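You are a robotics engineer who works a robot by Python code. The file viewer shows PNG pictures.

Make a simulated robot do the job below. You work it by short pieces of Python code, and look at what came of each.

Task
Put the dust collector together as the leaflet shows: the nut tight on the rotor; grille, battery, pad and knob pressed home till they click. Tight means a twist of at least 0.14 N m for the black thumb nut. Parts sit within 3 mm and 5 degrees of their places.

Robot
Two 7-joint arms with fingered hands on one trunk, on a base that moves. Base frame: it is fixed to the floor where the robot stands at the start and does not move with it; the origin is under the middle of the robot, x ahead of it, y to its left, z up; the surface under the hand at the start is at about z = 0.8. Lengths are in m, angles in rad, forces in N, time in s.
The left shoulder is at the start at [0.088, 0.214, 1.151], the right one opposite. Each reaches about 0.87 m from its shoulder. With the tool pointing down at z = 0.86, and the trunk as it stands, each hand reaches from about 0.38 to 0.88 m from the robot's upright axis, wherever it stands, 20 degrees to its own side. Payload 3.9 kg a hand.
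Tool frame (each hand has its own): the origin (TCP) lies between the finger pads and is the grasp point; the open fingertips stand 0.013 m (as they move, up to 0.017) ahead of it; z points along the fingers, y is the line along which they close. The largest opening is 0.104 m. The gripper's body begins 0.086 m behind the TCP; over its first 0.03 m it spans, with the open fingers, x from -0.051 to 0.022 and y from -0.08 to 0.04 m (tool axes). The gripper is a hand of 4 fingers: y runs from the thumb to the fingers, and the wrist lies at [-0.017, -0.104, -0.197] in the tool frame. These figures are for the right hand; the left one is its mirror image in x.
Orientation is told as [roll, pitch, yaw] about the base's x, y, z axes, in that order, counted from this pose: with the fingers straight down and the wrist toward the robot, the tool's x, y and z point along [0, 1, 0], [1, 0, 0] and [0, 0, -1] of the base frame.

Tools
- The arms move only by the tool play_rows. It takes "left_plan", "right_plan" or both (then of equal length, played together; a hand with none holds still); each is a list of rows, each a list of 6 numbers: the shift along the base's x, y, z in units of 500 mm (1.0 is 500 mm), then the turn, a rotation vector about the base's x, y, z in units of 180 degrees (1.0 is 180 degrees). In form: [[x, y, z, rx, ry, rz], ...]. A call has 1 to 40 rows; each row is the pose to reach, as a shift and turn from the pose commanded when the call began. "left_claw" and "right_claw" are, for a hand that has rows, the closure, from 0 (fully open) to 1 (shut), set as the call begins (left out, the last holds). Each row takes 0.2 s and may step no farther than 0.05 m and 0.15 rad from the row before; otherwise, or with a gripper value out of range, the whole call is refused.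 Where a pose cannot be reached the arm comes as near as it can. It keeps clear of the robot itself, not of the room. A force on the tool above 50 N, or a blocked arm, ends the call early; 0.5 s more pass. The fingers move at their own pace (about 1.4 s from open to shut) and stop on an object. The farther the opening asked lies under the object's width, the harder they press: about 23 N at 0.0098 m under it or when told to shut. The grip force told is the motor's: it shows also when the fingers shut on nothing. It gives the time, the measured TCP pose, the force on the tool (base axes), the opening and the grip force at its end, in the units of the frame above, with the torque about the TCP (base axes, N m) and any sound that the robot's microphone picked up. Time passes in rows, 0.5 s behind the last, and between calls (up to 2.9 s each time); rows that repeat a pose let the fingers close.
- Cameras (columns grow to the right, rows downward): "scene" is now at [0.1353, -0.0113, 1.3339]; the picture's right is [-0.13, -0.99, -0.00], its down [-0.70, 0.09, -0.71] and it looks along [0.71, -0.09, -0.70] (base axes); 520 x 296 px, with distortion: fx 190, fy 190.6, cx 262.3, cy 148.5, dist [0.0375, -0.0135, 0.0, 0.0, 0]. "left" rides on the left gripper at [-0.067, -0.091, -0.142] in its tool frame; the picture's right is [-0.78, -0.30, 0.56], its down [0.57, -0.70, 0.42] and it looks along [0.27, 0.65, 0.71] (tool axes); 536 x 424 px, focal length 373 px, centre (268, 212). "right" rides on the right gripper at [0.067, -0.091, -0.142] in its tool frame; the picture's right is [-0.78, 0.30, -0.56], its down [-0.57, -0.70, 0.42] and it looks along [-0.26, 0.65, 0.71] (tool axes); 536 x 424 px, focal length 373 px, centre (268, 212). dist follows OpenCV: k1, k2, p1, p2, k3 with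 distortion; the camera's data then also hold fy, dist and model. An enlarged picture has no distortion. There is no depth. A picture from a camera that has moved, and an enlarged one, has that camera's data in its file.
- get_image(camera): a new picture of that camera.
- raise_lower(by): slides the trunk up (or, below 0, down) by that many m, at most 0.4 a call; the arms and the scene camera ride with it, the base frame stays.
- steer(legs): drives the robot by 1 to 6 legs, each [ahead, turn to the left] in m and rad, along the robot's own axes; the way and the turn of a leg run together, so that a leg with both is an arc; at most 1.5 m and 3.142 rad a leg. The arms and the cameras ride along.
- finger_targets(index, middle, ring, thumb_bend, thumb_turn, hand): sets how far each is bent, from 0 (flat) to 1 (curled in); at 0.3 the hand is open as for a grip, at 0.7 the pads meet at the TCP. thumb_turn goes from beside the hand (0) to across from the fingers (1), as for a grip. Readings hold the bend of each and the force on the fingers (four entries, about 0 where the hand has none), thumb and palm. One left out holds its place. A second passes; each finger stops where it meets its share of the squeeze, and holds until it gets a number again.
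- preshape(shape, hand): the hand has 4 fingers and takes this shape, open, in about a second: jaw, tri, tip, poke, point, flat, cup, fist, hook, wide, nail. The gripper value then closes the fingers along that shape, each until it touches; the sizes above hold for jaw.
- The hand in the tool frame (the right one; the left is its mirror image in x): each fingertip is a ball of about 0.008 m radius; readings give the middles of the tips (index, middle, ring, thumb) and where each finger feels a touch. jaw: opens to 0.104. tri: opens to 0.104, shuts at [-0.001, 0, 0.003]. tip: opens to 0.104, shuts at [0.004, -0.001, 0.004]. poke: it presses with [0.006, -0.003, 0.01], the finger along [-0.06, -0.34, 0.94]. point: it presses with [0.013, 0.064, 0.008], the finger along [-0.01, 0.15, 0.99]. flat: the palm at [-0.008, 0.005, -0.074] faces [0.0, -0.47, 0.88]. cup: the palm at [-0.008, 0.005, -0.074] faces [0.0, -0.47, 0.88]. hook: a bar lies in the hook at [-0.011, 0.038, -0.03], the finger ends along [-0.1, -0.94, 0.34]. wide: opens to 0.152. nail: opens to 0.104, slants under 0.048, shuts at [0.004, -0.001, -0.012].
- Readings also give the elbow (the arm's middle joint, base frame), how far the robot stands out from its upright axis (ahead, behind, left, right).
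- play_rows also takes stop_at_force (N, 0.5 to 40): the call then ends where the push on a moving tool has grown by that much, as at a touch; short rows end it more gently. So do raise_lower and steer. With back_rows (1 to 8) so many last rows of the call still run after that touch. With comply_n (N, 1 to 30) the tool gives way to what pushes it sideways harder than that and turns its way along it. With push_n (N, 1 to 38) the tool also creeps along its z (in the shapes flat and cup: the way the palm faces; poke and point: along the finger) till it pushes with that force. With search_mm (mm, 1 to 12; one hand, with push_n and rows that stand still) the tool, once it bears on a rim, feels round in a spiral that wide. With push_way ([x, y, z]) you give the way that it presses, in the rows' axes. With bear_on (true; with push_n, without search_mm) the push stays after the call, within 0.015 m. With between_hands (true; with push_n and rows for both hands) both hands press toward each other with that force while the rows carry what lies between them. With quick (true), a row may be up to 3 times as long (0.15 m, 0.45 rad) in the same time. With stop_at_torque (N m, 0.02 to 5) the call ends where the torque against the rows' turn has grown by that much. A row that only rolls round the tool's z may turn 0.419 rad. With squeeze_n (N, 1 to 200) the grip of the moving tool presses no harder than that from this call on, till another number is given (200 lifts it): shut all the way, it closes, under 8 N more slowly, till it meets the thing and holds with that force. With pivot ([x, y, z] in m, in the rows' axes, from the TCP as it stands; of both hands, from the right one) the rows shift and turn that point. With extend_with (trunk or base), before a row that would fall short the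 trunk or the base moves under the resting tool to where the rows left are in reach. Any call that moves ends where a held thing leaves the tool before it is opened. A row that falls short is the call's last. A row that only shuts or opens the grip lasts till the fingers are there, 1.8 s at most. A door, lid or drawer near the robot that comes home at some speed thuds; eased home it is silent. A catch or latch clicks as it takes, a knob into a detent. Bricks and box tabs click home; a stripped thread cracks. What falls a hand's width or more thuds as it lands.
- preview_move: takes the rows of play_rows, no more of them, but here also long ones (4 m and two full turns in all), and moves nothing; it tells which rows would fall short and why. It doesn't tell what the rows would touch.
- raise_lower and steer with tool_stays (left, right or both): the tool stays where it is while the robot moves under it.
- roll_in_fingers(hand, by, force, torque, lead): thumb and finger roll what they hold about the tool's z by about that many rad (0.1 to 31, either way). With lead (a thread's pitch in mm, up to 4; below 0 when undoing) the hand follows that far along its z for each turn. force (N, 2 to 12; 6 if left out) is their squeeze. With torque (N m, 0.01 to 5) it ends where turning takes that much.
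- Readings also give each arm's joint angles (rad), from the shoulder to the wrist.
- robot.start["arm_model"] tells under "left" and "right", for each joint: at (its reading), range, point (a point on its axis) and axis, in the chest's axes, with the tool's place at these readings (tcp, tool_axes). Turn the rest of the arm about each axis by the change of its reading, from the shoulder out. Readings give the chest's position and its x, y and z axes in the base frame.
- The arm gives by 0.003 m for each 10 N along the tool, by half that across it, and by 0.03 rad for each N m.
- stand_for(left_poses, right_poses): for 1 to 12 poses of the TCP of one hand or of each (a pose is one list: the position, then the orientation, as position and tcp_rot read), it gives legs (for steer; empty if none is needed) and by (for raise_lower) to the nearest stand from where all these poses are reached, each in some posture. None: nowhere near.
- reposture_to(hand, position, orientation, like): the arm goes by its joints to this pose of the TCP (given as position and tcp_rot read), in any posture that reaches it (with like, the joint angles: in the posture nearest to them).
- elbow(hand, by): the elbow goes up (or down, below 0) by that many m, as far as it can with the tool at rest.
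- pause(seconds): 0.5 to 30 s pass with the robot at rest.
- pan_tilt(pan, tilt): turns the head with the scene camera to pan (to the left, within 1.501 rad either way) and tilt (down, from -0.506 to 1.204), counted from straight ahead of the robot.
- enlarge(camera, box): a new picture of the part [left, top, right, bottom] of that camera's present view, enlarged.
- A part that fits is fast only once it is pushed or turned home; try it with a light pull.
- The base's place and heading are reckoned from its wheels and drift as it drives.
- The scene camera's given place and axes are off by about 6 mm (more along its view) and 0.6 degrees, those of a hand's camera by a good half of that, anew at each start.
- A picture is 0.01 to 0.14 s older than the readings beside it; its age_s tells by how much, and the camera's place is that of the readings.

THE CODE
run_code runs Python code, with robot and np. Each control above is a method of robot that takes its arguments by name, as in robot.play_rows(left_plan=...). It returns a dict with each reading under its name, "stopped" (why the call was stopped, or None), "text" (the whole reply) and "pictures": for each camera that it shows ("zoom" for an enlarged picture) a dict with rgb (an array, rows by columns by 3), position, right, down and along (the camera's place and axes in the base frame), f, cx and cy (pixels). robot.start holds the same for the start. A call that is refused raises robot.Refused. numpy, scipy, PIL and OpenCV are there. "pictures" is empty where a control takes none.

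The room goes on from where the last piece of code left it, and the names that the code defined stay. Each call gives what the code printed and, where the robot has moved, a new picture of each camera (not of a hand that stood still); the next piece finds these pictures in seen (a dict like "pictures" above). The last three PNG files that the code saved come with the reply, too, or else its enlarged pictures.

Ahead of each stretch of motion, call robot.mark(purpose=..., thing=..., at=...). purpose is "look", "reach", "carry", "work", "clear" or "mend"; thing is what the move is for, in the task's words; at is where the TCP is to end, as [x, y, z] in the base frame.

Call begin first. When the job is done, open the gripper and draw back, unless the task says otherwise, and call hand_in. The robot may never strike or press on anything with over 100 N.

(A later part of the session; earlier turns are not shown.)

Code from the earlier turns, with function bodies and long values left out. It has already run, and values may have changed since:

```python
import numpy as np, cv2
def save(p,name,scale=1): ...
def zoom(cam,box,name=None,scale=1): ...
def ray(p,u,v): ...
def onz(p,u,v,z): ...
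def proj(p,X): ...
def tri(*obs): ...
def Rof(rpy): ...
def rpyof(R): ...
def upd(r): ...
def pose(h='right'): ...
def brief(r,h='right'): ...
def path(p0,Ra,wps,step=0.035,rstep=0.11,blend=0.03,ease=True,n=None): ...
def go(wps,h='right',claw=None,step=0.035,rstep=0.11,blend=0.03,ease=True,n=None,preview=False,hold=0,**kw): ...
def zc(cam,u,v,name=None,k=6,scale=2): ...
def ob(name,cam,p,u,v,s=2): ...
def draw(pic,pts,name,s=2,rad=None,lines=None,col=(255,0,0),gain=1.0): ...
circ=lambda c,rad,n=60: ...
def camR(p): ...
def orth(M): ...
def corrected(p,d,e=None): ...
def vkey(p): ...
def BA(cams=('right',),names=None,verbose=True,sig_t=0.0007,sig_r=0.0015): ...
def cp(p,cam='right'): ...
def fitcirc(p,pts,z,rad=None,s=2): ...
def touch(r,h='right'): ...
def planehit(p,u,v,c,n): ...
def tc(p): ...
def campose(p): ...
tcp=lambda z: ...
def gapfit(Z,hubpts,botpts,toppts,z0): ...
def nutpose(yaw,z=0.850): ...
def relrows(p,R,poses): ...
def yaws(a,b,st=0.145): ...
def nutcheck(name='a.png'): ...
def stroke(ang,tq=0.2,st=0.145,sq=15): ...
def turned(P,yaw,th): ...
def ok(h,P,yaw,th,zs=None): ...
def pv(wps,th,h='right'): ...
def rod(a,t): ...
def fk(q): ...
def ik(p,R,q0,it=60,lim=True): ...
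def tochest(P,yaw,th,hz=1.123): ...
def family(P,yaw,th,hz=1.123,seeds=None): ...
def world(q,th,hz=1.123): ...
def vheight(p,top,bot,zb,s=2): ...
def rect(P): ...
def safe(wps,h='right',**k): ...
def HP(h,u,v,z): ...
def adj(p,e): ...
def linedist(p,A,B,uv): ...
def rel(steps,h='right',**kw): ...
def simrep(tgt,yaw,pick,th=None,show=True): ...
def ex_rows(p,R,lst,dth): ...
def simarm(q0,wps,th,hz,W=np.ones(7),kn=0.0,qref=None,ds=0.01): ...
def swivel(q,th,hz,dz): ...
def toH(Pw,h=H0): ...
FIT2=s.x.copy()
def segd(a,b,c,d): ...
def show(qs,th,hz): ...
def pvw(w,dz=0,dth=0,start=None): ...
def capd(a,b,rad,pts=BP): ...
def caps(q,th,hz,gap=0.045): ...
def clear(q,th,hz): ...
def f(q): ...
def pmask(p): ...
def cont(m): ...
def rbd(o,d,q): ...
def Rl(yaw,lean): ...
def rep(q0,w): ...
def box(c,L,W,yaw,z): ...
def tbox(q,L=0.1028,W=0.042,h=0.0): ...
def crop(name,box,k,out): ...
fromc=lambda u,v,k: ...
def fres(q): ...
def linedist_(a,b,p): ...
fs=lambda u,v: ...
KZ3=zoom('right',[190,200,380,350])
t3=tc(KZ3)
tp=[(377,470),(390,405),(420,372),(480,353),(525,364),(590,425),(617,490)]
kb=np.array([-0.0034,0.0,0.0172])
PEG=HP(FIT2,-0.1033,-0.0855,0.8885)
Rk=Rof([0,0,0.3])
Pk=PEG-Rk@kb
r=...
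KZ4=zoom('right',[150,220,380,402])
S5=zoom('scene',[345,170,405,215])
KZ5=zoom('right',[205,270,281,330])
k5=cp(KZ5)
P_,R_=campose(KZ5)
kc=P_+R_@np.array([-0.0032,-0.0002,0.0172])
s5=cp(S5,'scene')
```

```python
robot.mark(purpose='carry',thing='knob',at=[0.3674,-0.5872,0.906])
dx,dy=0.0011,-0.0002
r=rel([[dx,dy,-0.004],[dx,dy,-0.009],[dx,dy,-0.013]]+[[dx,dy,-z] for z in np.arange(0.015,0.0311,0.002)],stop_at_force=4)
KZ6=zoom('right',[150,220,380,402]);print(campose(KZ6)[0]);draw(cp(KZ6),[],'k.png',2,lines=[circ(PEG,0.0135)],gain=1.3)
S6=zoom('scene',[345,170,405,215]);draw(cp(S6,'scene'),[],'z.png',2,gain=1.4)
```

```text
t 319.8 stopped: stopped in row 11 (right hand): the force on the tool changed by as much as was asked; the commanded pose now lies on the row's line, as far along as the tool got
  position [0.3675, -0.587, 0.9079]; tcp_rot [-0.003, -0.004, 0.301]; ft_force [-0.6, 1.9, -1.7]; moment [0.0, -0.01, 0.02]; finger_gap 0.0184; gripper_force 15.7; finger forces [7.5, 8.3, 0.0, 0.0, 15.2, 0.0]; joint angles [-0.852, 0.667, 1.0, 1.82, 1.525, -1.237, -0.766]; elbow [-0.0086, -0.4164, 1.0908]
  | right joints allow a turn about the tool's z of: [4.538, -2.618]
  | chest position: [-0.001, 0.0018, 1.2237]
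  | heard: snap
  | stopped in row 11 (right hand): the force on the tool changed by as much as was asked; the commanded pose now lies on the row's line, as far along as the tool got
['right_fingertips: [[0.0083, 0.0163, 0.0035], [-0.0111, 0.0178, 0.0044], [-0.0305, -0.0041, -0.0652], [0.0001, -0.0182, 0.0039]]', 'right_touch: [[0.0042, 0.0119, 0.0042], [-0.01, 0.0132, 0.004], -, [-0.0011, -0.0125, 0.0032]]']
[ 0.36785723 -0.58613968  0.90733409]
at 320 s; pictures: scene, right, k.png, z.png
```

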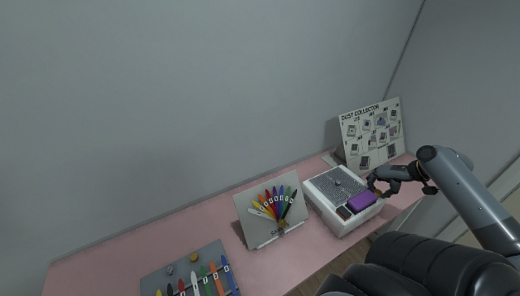

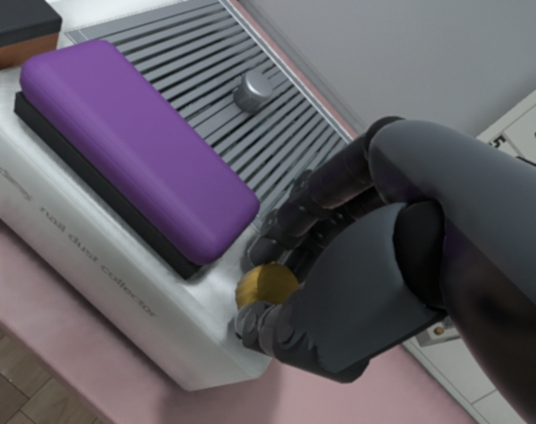

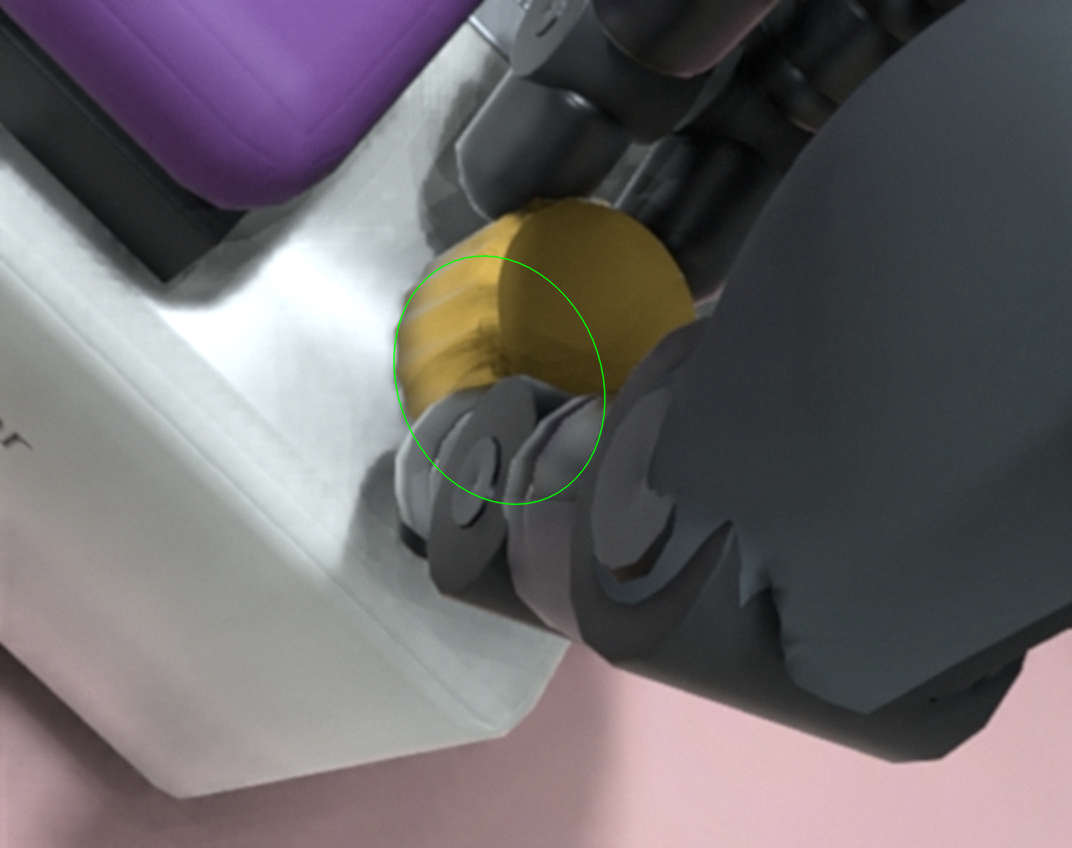

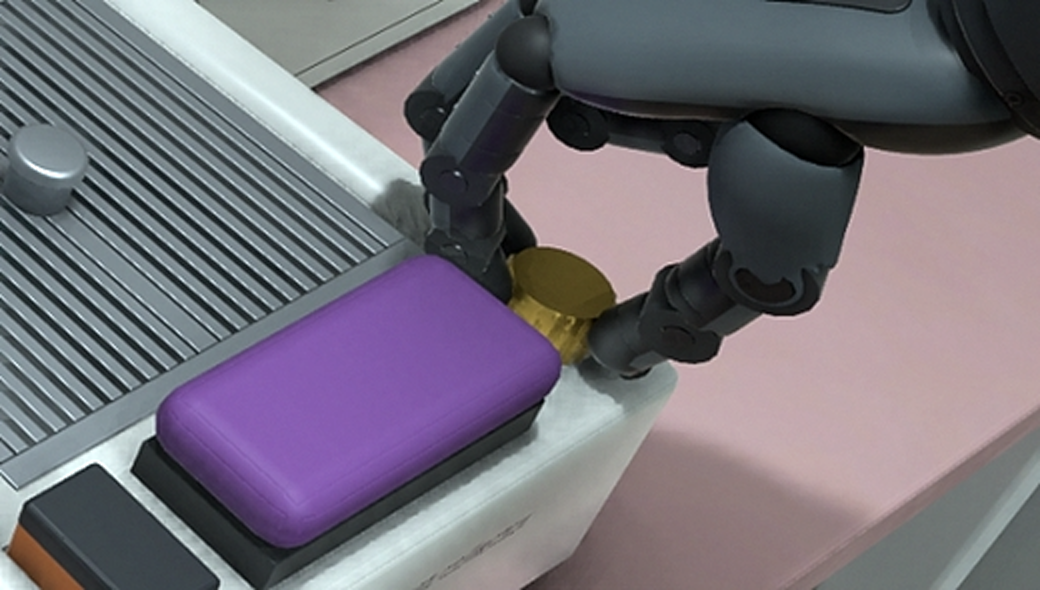

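```python
robot.mark(purpose='work',thing='knob',at=[0.3675,-0.587,0.906])
r=rel([[0,0,-0.002],[0,0,-0.004],[0,0,-0.005],[0,0,-0.005],[0,0,-0.005]])
print(campose(robot.get_image(camera='right')['pictures']['right'])[0])
r=rel([[0,0,0.003],[0,0,0.0055],[0,0,0.0055],[0,0,0.0055],[0,0,0.0055]])
KZ6=zoom('right',[150,220,380,402]);print(campose(KZ6)[0]);draw(cp(KZ6),[],'k.png',2,lines=[circ(PEG,0.0135)],gain=1.3)
```

```text
t 320.8 stopped: None
  position [0.3674, -0.5863, 0.9072]; tcp_rot [-0.006, -0.004, 0.302]; ft_force [-2.4, 2.2, 6.7]; moment [0.05, -0.02, -0.02]; finger_gap 0.0185; gripper_force 16.5; finger forces [7.9, 8.5, 0.0, 0.0, 16.5, 0.0]; joint angles [-0.848, 0.665, 0.997, 1.817, 1.522, -1.234, -0.77]; elbow [-0.0066, -0.4198, 1.0904]
  | right joints allow a turn about the tool's z of: [2.443, -2.618]
  | chest position: [-0.0025, 0.0014, 1.2234]
['right_mean force: [-1.99, 2.35, 5.94]', 'right_fingertips: [[0.0082, 0.0149, 0.0043], [-0.0114, 0.0165, 0.0036], [-0.0305, -0.0041, -0.0652], [0.0002, -0.0186, 0.0028]]', 'right_touch: [[0.0036, 0.0116, 0.0045], [-0.0097, 0.0123, 0.003], -, [-0.0016, -0.0135, 0.0039]]']
[ 0.36774534 -0.58603555  0.9075575 ]
t 321.9 stopped: None
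  position [0.3678, -0.5875, 0.9081]; tcp_rot [-0.003, -0.003, 0.299]; ft_force [-1.5, 3.7, -1.2]; moment [0.04, -0.03, 0.01]; finger_gap 0.0184; gripper_force 15.9; finger forces [8.0, 8.0, 0.1, 0.0, 15.5, 0.0]; joint angles [-0.852, 0.667, 1.0, 1.82, 1.525, -1.239, -0.764]; elbow [-0.0078, -0.4209, 1.0906]
  | right joints allow a turn about the tool's z of: [4.538, -2.618]
  | chest position: [-0.0012, -0.0009, 1.2228]
['right_mean force: [-2.13, 3.33, -0.89]', 'right_fingertips: [[0.0082, 0.0149, 0.0043], [-0.011, 0.0184, 0.0027], [-0.0305, -0.0041, -0.0652], [0.0002, -0.0186, 0.0028]]', 'right_touch: [[0.0046, 0.012, 0.0036], [-0.0101, 0.0136, 0.0035], -, [-0.0008, -0.0125, 0.0032]]']
[ 0.36799179 -0.5862798   0.90743648]
at 322 s; pictures: scene, k.png
```

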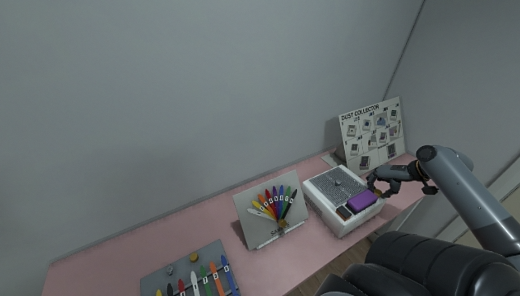

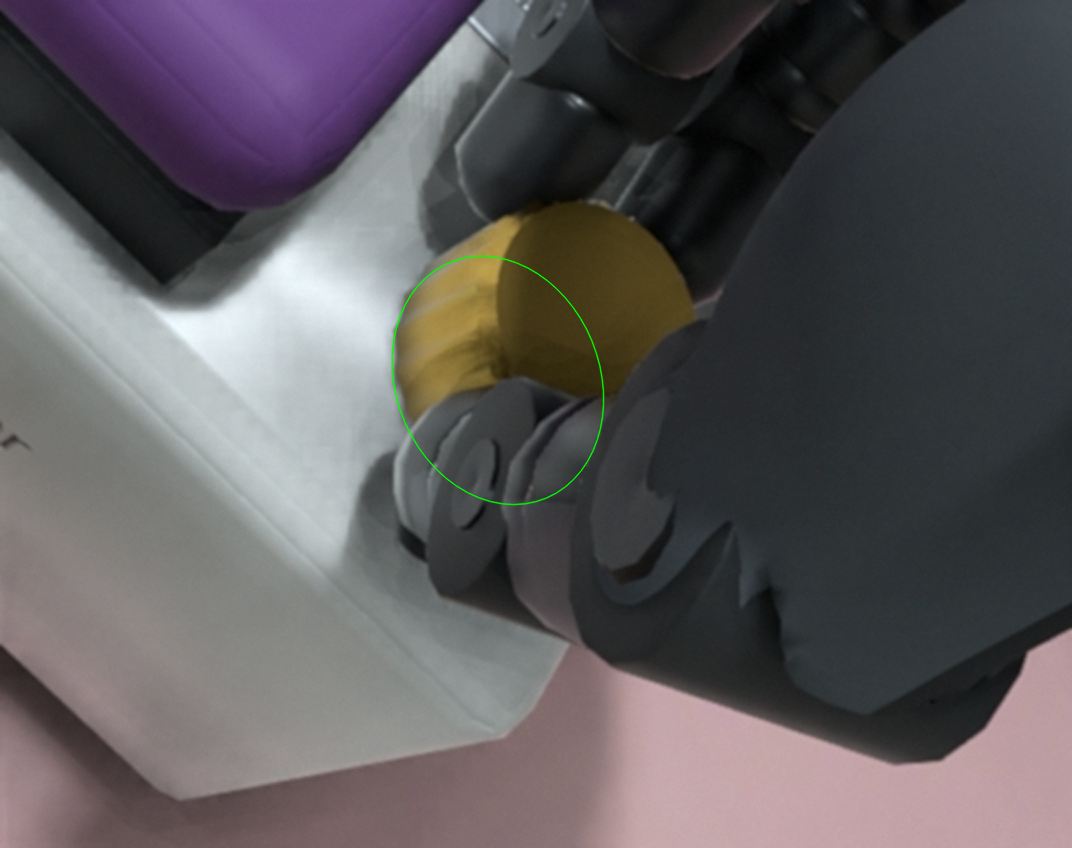

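```python
r=rel([[-0.0004,0.0006,0.001]]*4)
KZ7=zoom('right',[150,220,380,402]);print(campose(KZ7)[0]);draw(cp(KZ7),[],'k.png',2,lines=[circ(PEG,0.0135)],gain=1.3)
```

```text
t 322.8 stopped: None
  position [0.3676, -0.5871, 0.9083]; tcp_rot [-0.003, -0.005, 0.297]; ft_force [-1.0, 2.4, -2.5]; moment [0.05, -0.04, -0.01]; finger_gap 0.0181; gripper_force 16.3; finger forces [6.8, 8.4, 0.0, 0.1, 14.6, 0.0]; joint angles [-0.853, 0.665, 1.002, 1.826, 1.524, -1.237, -0.763]; elbow [-0.0076, -0.4184, 1.0881]
  | right joints allow a turn about the tool's z of: [4.712, -2.618]
  | chest position: [-0.0009, -0.0013, 1.2229]
['right_mean force: [-0.62, 1.58, -2.06]', 'right_fingertips: [[0.0082, 0.0149, 0.0043], [-0.0108, 0.0176, 0.0035], [-0.0305, -0.0041, -0.0652], [0.0002, -0.0186, 0.0028]]', 'right_touch: [[0.0043, 0.0121, 0.0041], [-0.0098, 0.0125, 0.0036], -, [-0.0021, -0.0124, 0.0025]]']
[ 0.36779762 -0.58602101  0.9077037 ]
at 323 s; pictures: scene, k.png
```

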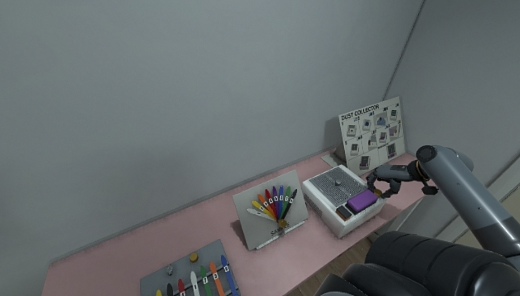

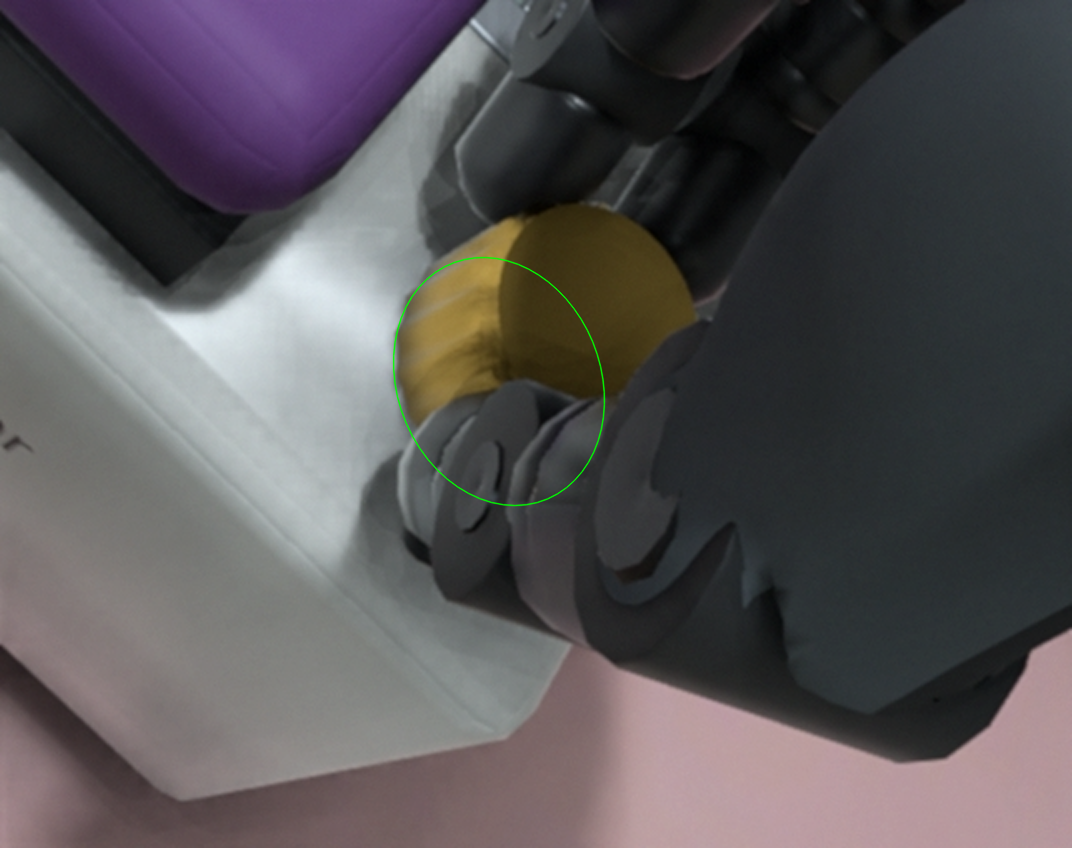

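```python
robot.mark(purpose='clear',thing='knob',at=[0.36,-0.62,1.04])
r=rel([[0,0,-0.001],[0,0,-0.001],[0,0,0.003],[0,0,0.015],[0,0,0.035]],right_claw=0.55)
r=rel([[0,-0.004,0.025],[-0.002,-0.012,0.052],[-0.004,-0.024,0.078],[-0.005,-0.032,0.095]],right_claw=0.0)
robot.get_image(camera='scene')
F1=zoom('scene',[295,155,405,245],'z.png',2)
F2=zoom('right',[0,130,340,400],'r.png',2)
F3=zoom('scene',[330,90,415,175],'leaf.png',2)
```

```text
t 324.3 stopped: None
  position [0.3692, -0.5865, 0.9446]; tcp_rot [-0.004, -0.003, 0.297]; ft_force [-0.2, -0.1, 0.4]; moment [-0.02, 0.01, 0.02]; finger_gap 0.0464; gripper_force 0.0; finger forces [0.0, 0.1, 0.1, 0.1, 0.1, 0.0]; joint angles [-0.876, 0.695, 1.072, 1.859, 1.557, -1.29, -0.714]; elbow [-0.012, -0.4246, 1.1011]
  | right joints allow a turn about the tool's z of: [2.269, -2.618]
  | chest position: [-0.0011, -0.0013, 1.2228]
['right_fingertips: [[0.0097, 0.0315, 0.0035], [-0.0102, 0.0309, 0.004], [-0.0306, -0.007, -0.054], [0.0007, -0.0333, 0.0032]]']
t 326.1 stopped: None
  position [0.3626, -0.619, 1.0382]; tcp_rot [-0.004, -0.003, 0.297]; ft_force [-0.2, -0.7, -0.4]; moment [0.01, -0.02, 0.0]; finger_gap 0.1032; gripper_force 0.0; finger forces [0.0, 0.1, 0.0, 0.0, 0.1, 0.0]; joint angles [-0.853, 0.82, 1.295, 1.761, 1.634, -1.508, -0.681]; elbow [0.015, -0.444, 1.1262]
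  | right joints allow a turn about the tool's z of: [2.793, -1.745]
  | chest position: [-0.0009, -0.0014, 1.2226]
['right_fingertips: [[0.0122, 0.0574, 0.0024], [-0.0113, 0.0593, 0.0038], [-0.0306, -0.007, -0.054], [0.0005, -0.0615, 0.0012]]']
at 326 s; pictures: scene, right, z.png, r.png, leaf.png
```

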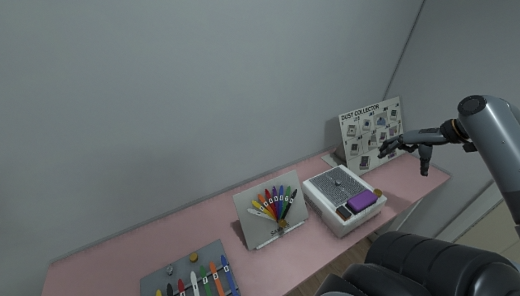

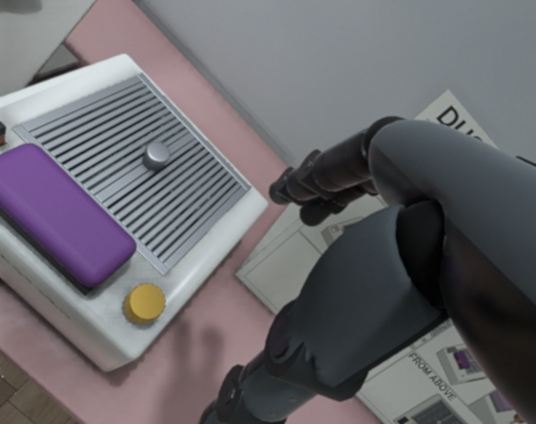

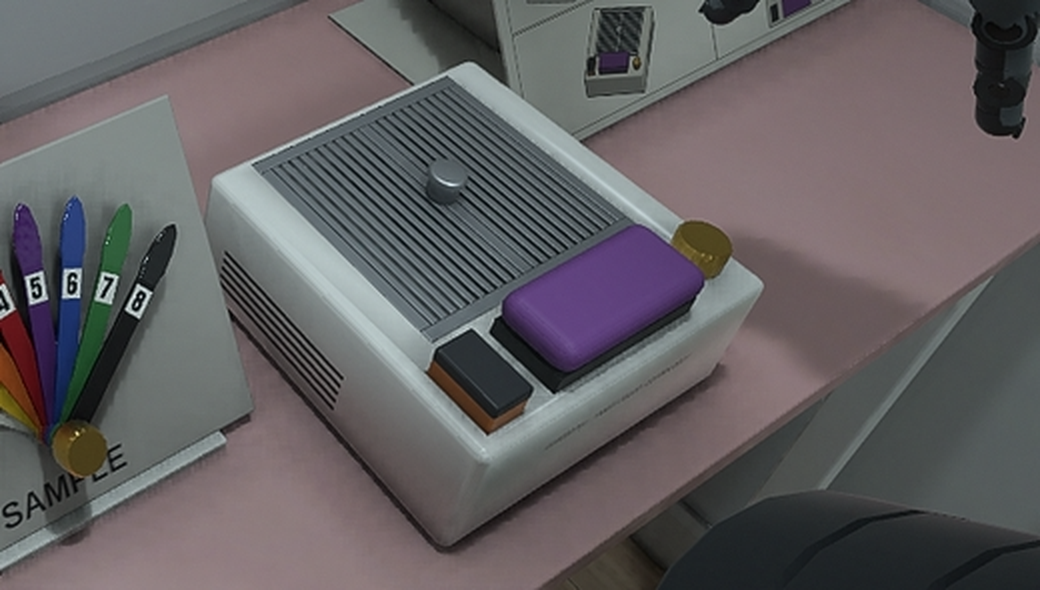

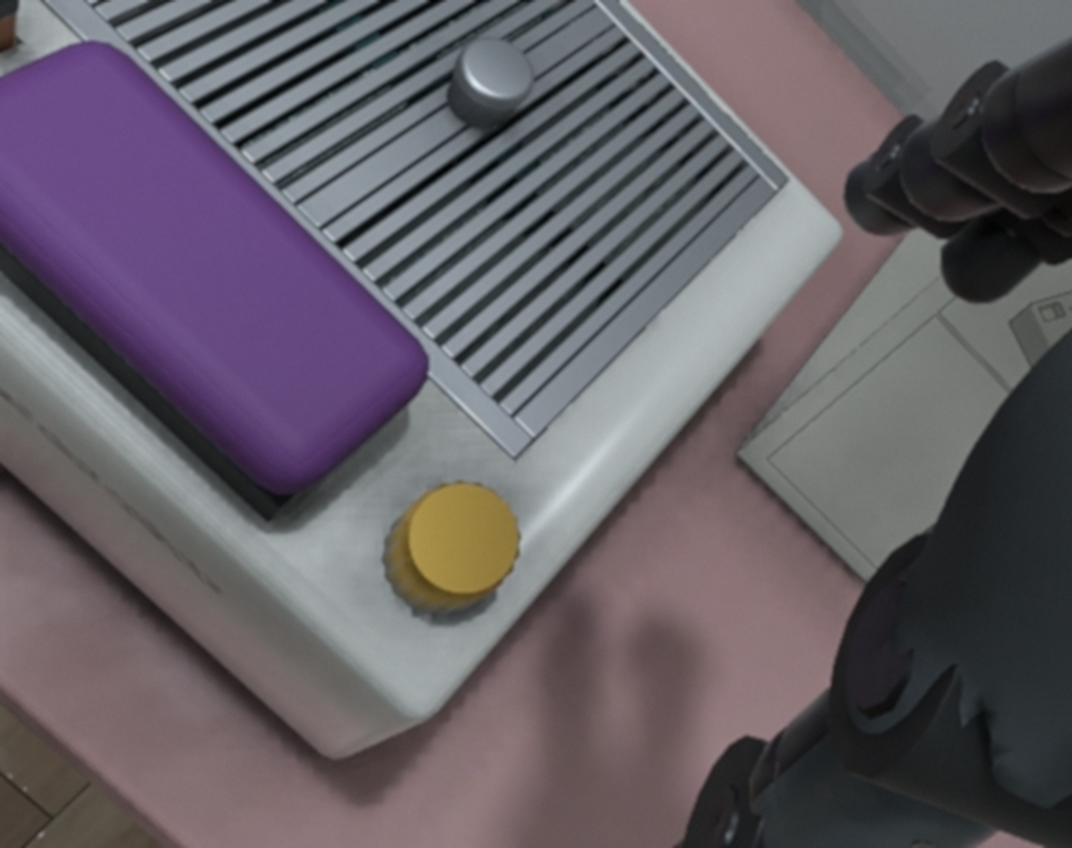

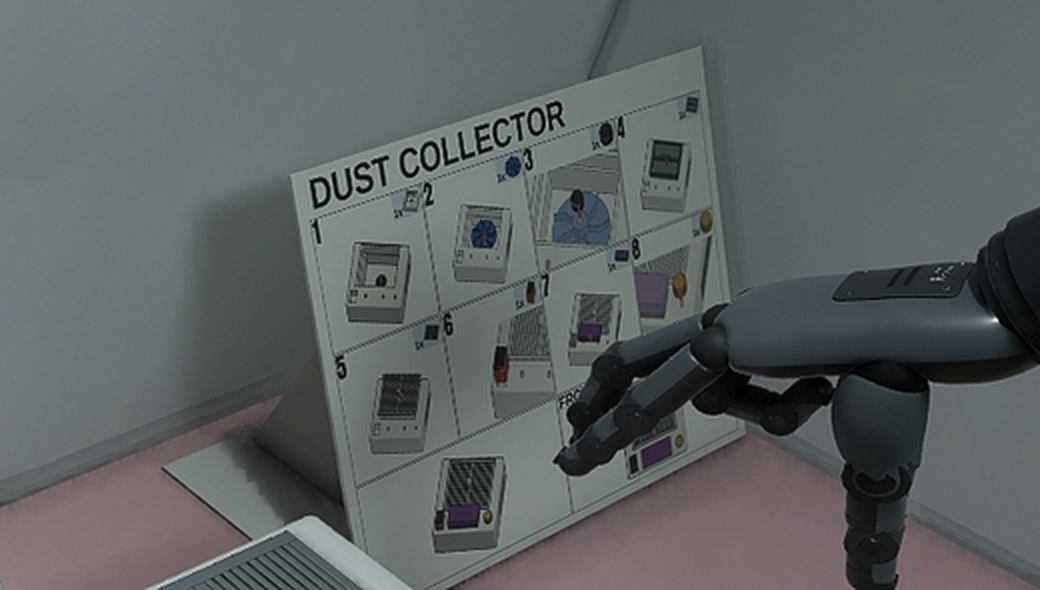

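```python
X_,e=tri((cp(F1,'scene'),706/2,242/2),(cp(F2),463/2,538/2));print('knob top',np.round(toH(X_,FIT2),4),e)
X_,e=tri((cp(F1,'scene'),688/2,317/2),(cp(F2),270/2,520/2));print('pad foot',np.round(toH(X_,FIT2),4),e)
```

```text
knob top [-0.1035 -0.0852  0.9049] [0.0016, 0.0016]
pad foot [-0.1238 -0.0517  0.8853] [0.0021, 0.0021]
at 326 s; pictures: none, as the robot has not moved
```

Request:
hand_in()

```text
Handed in.
```

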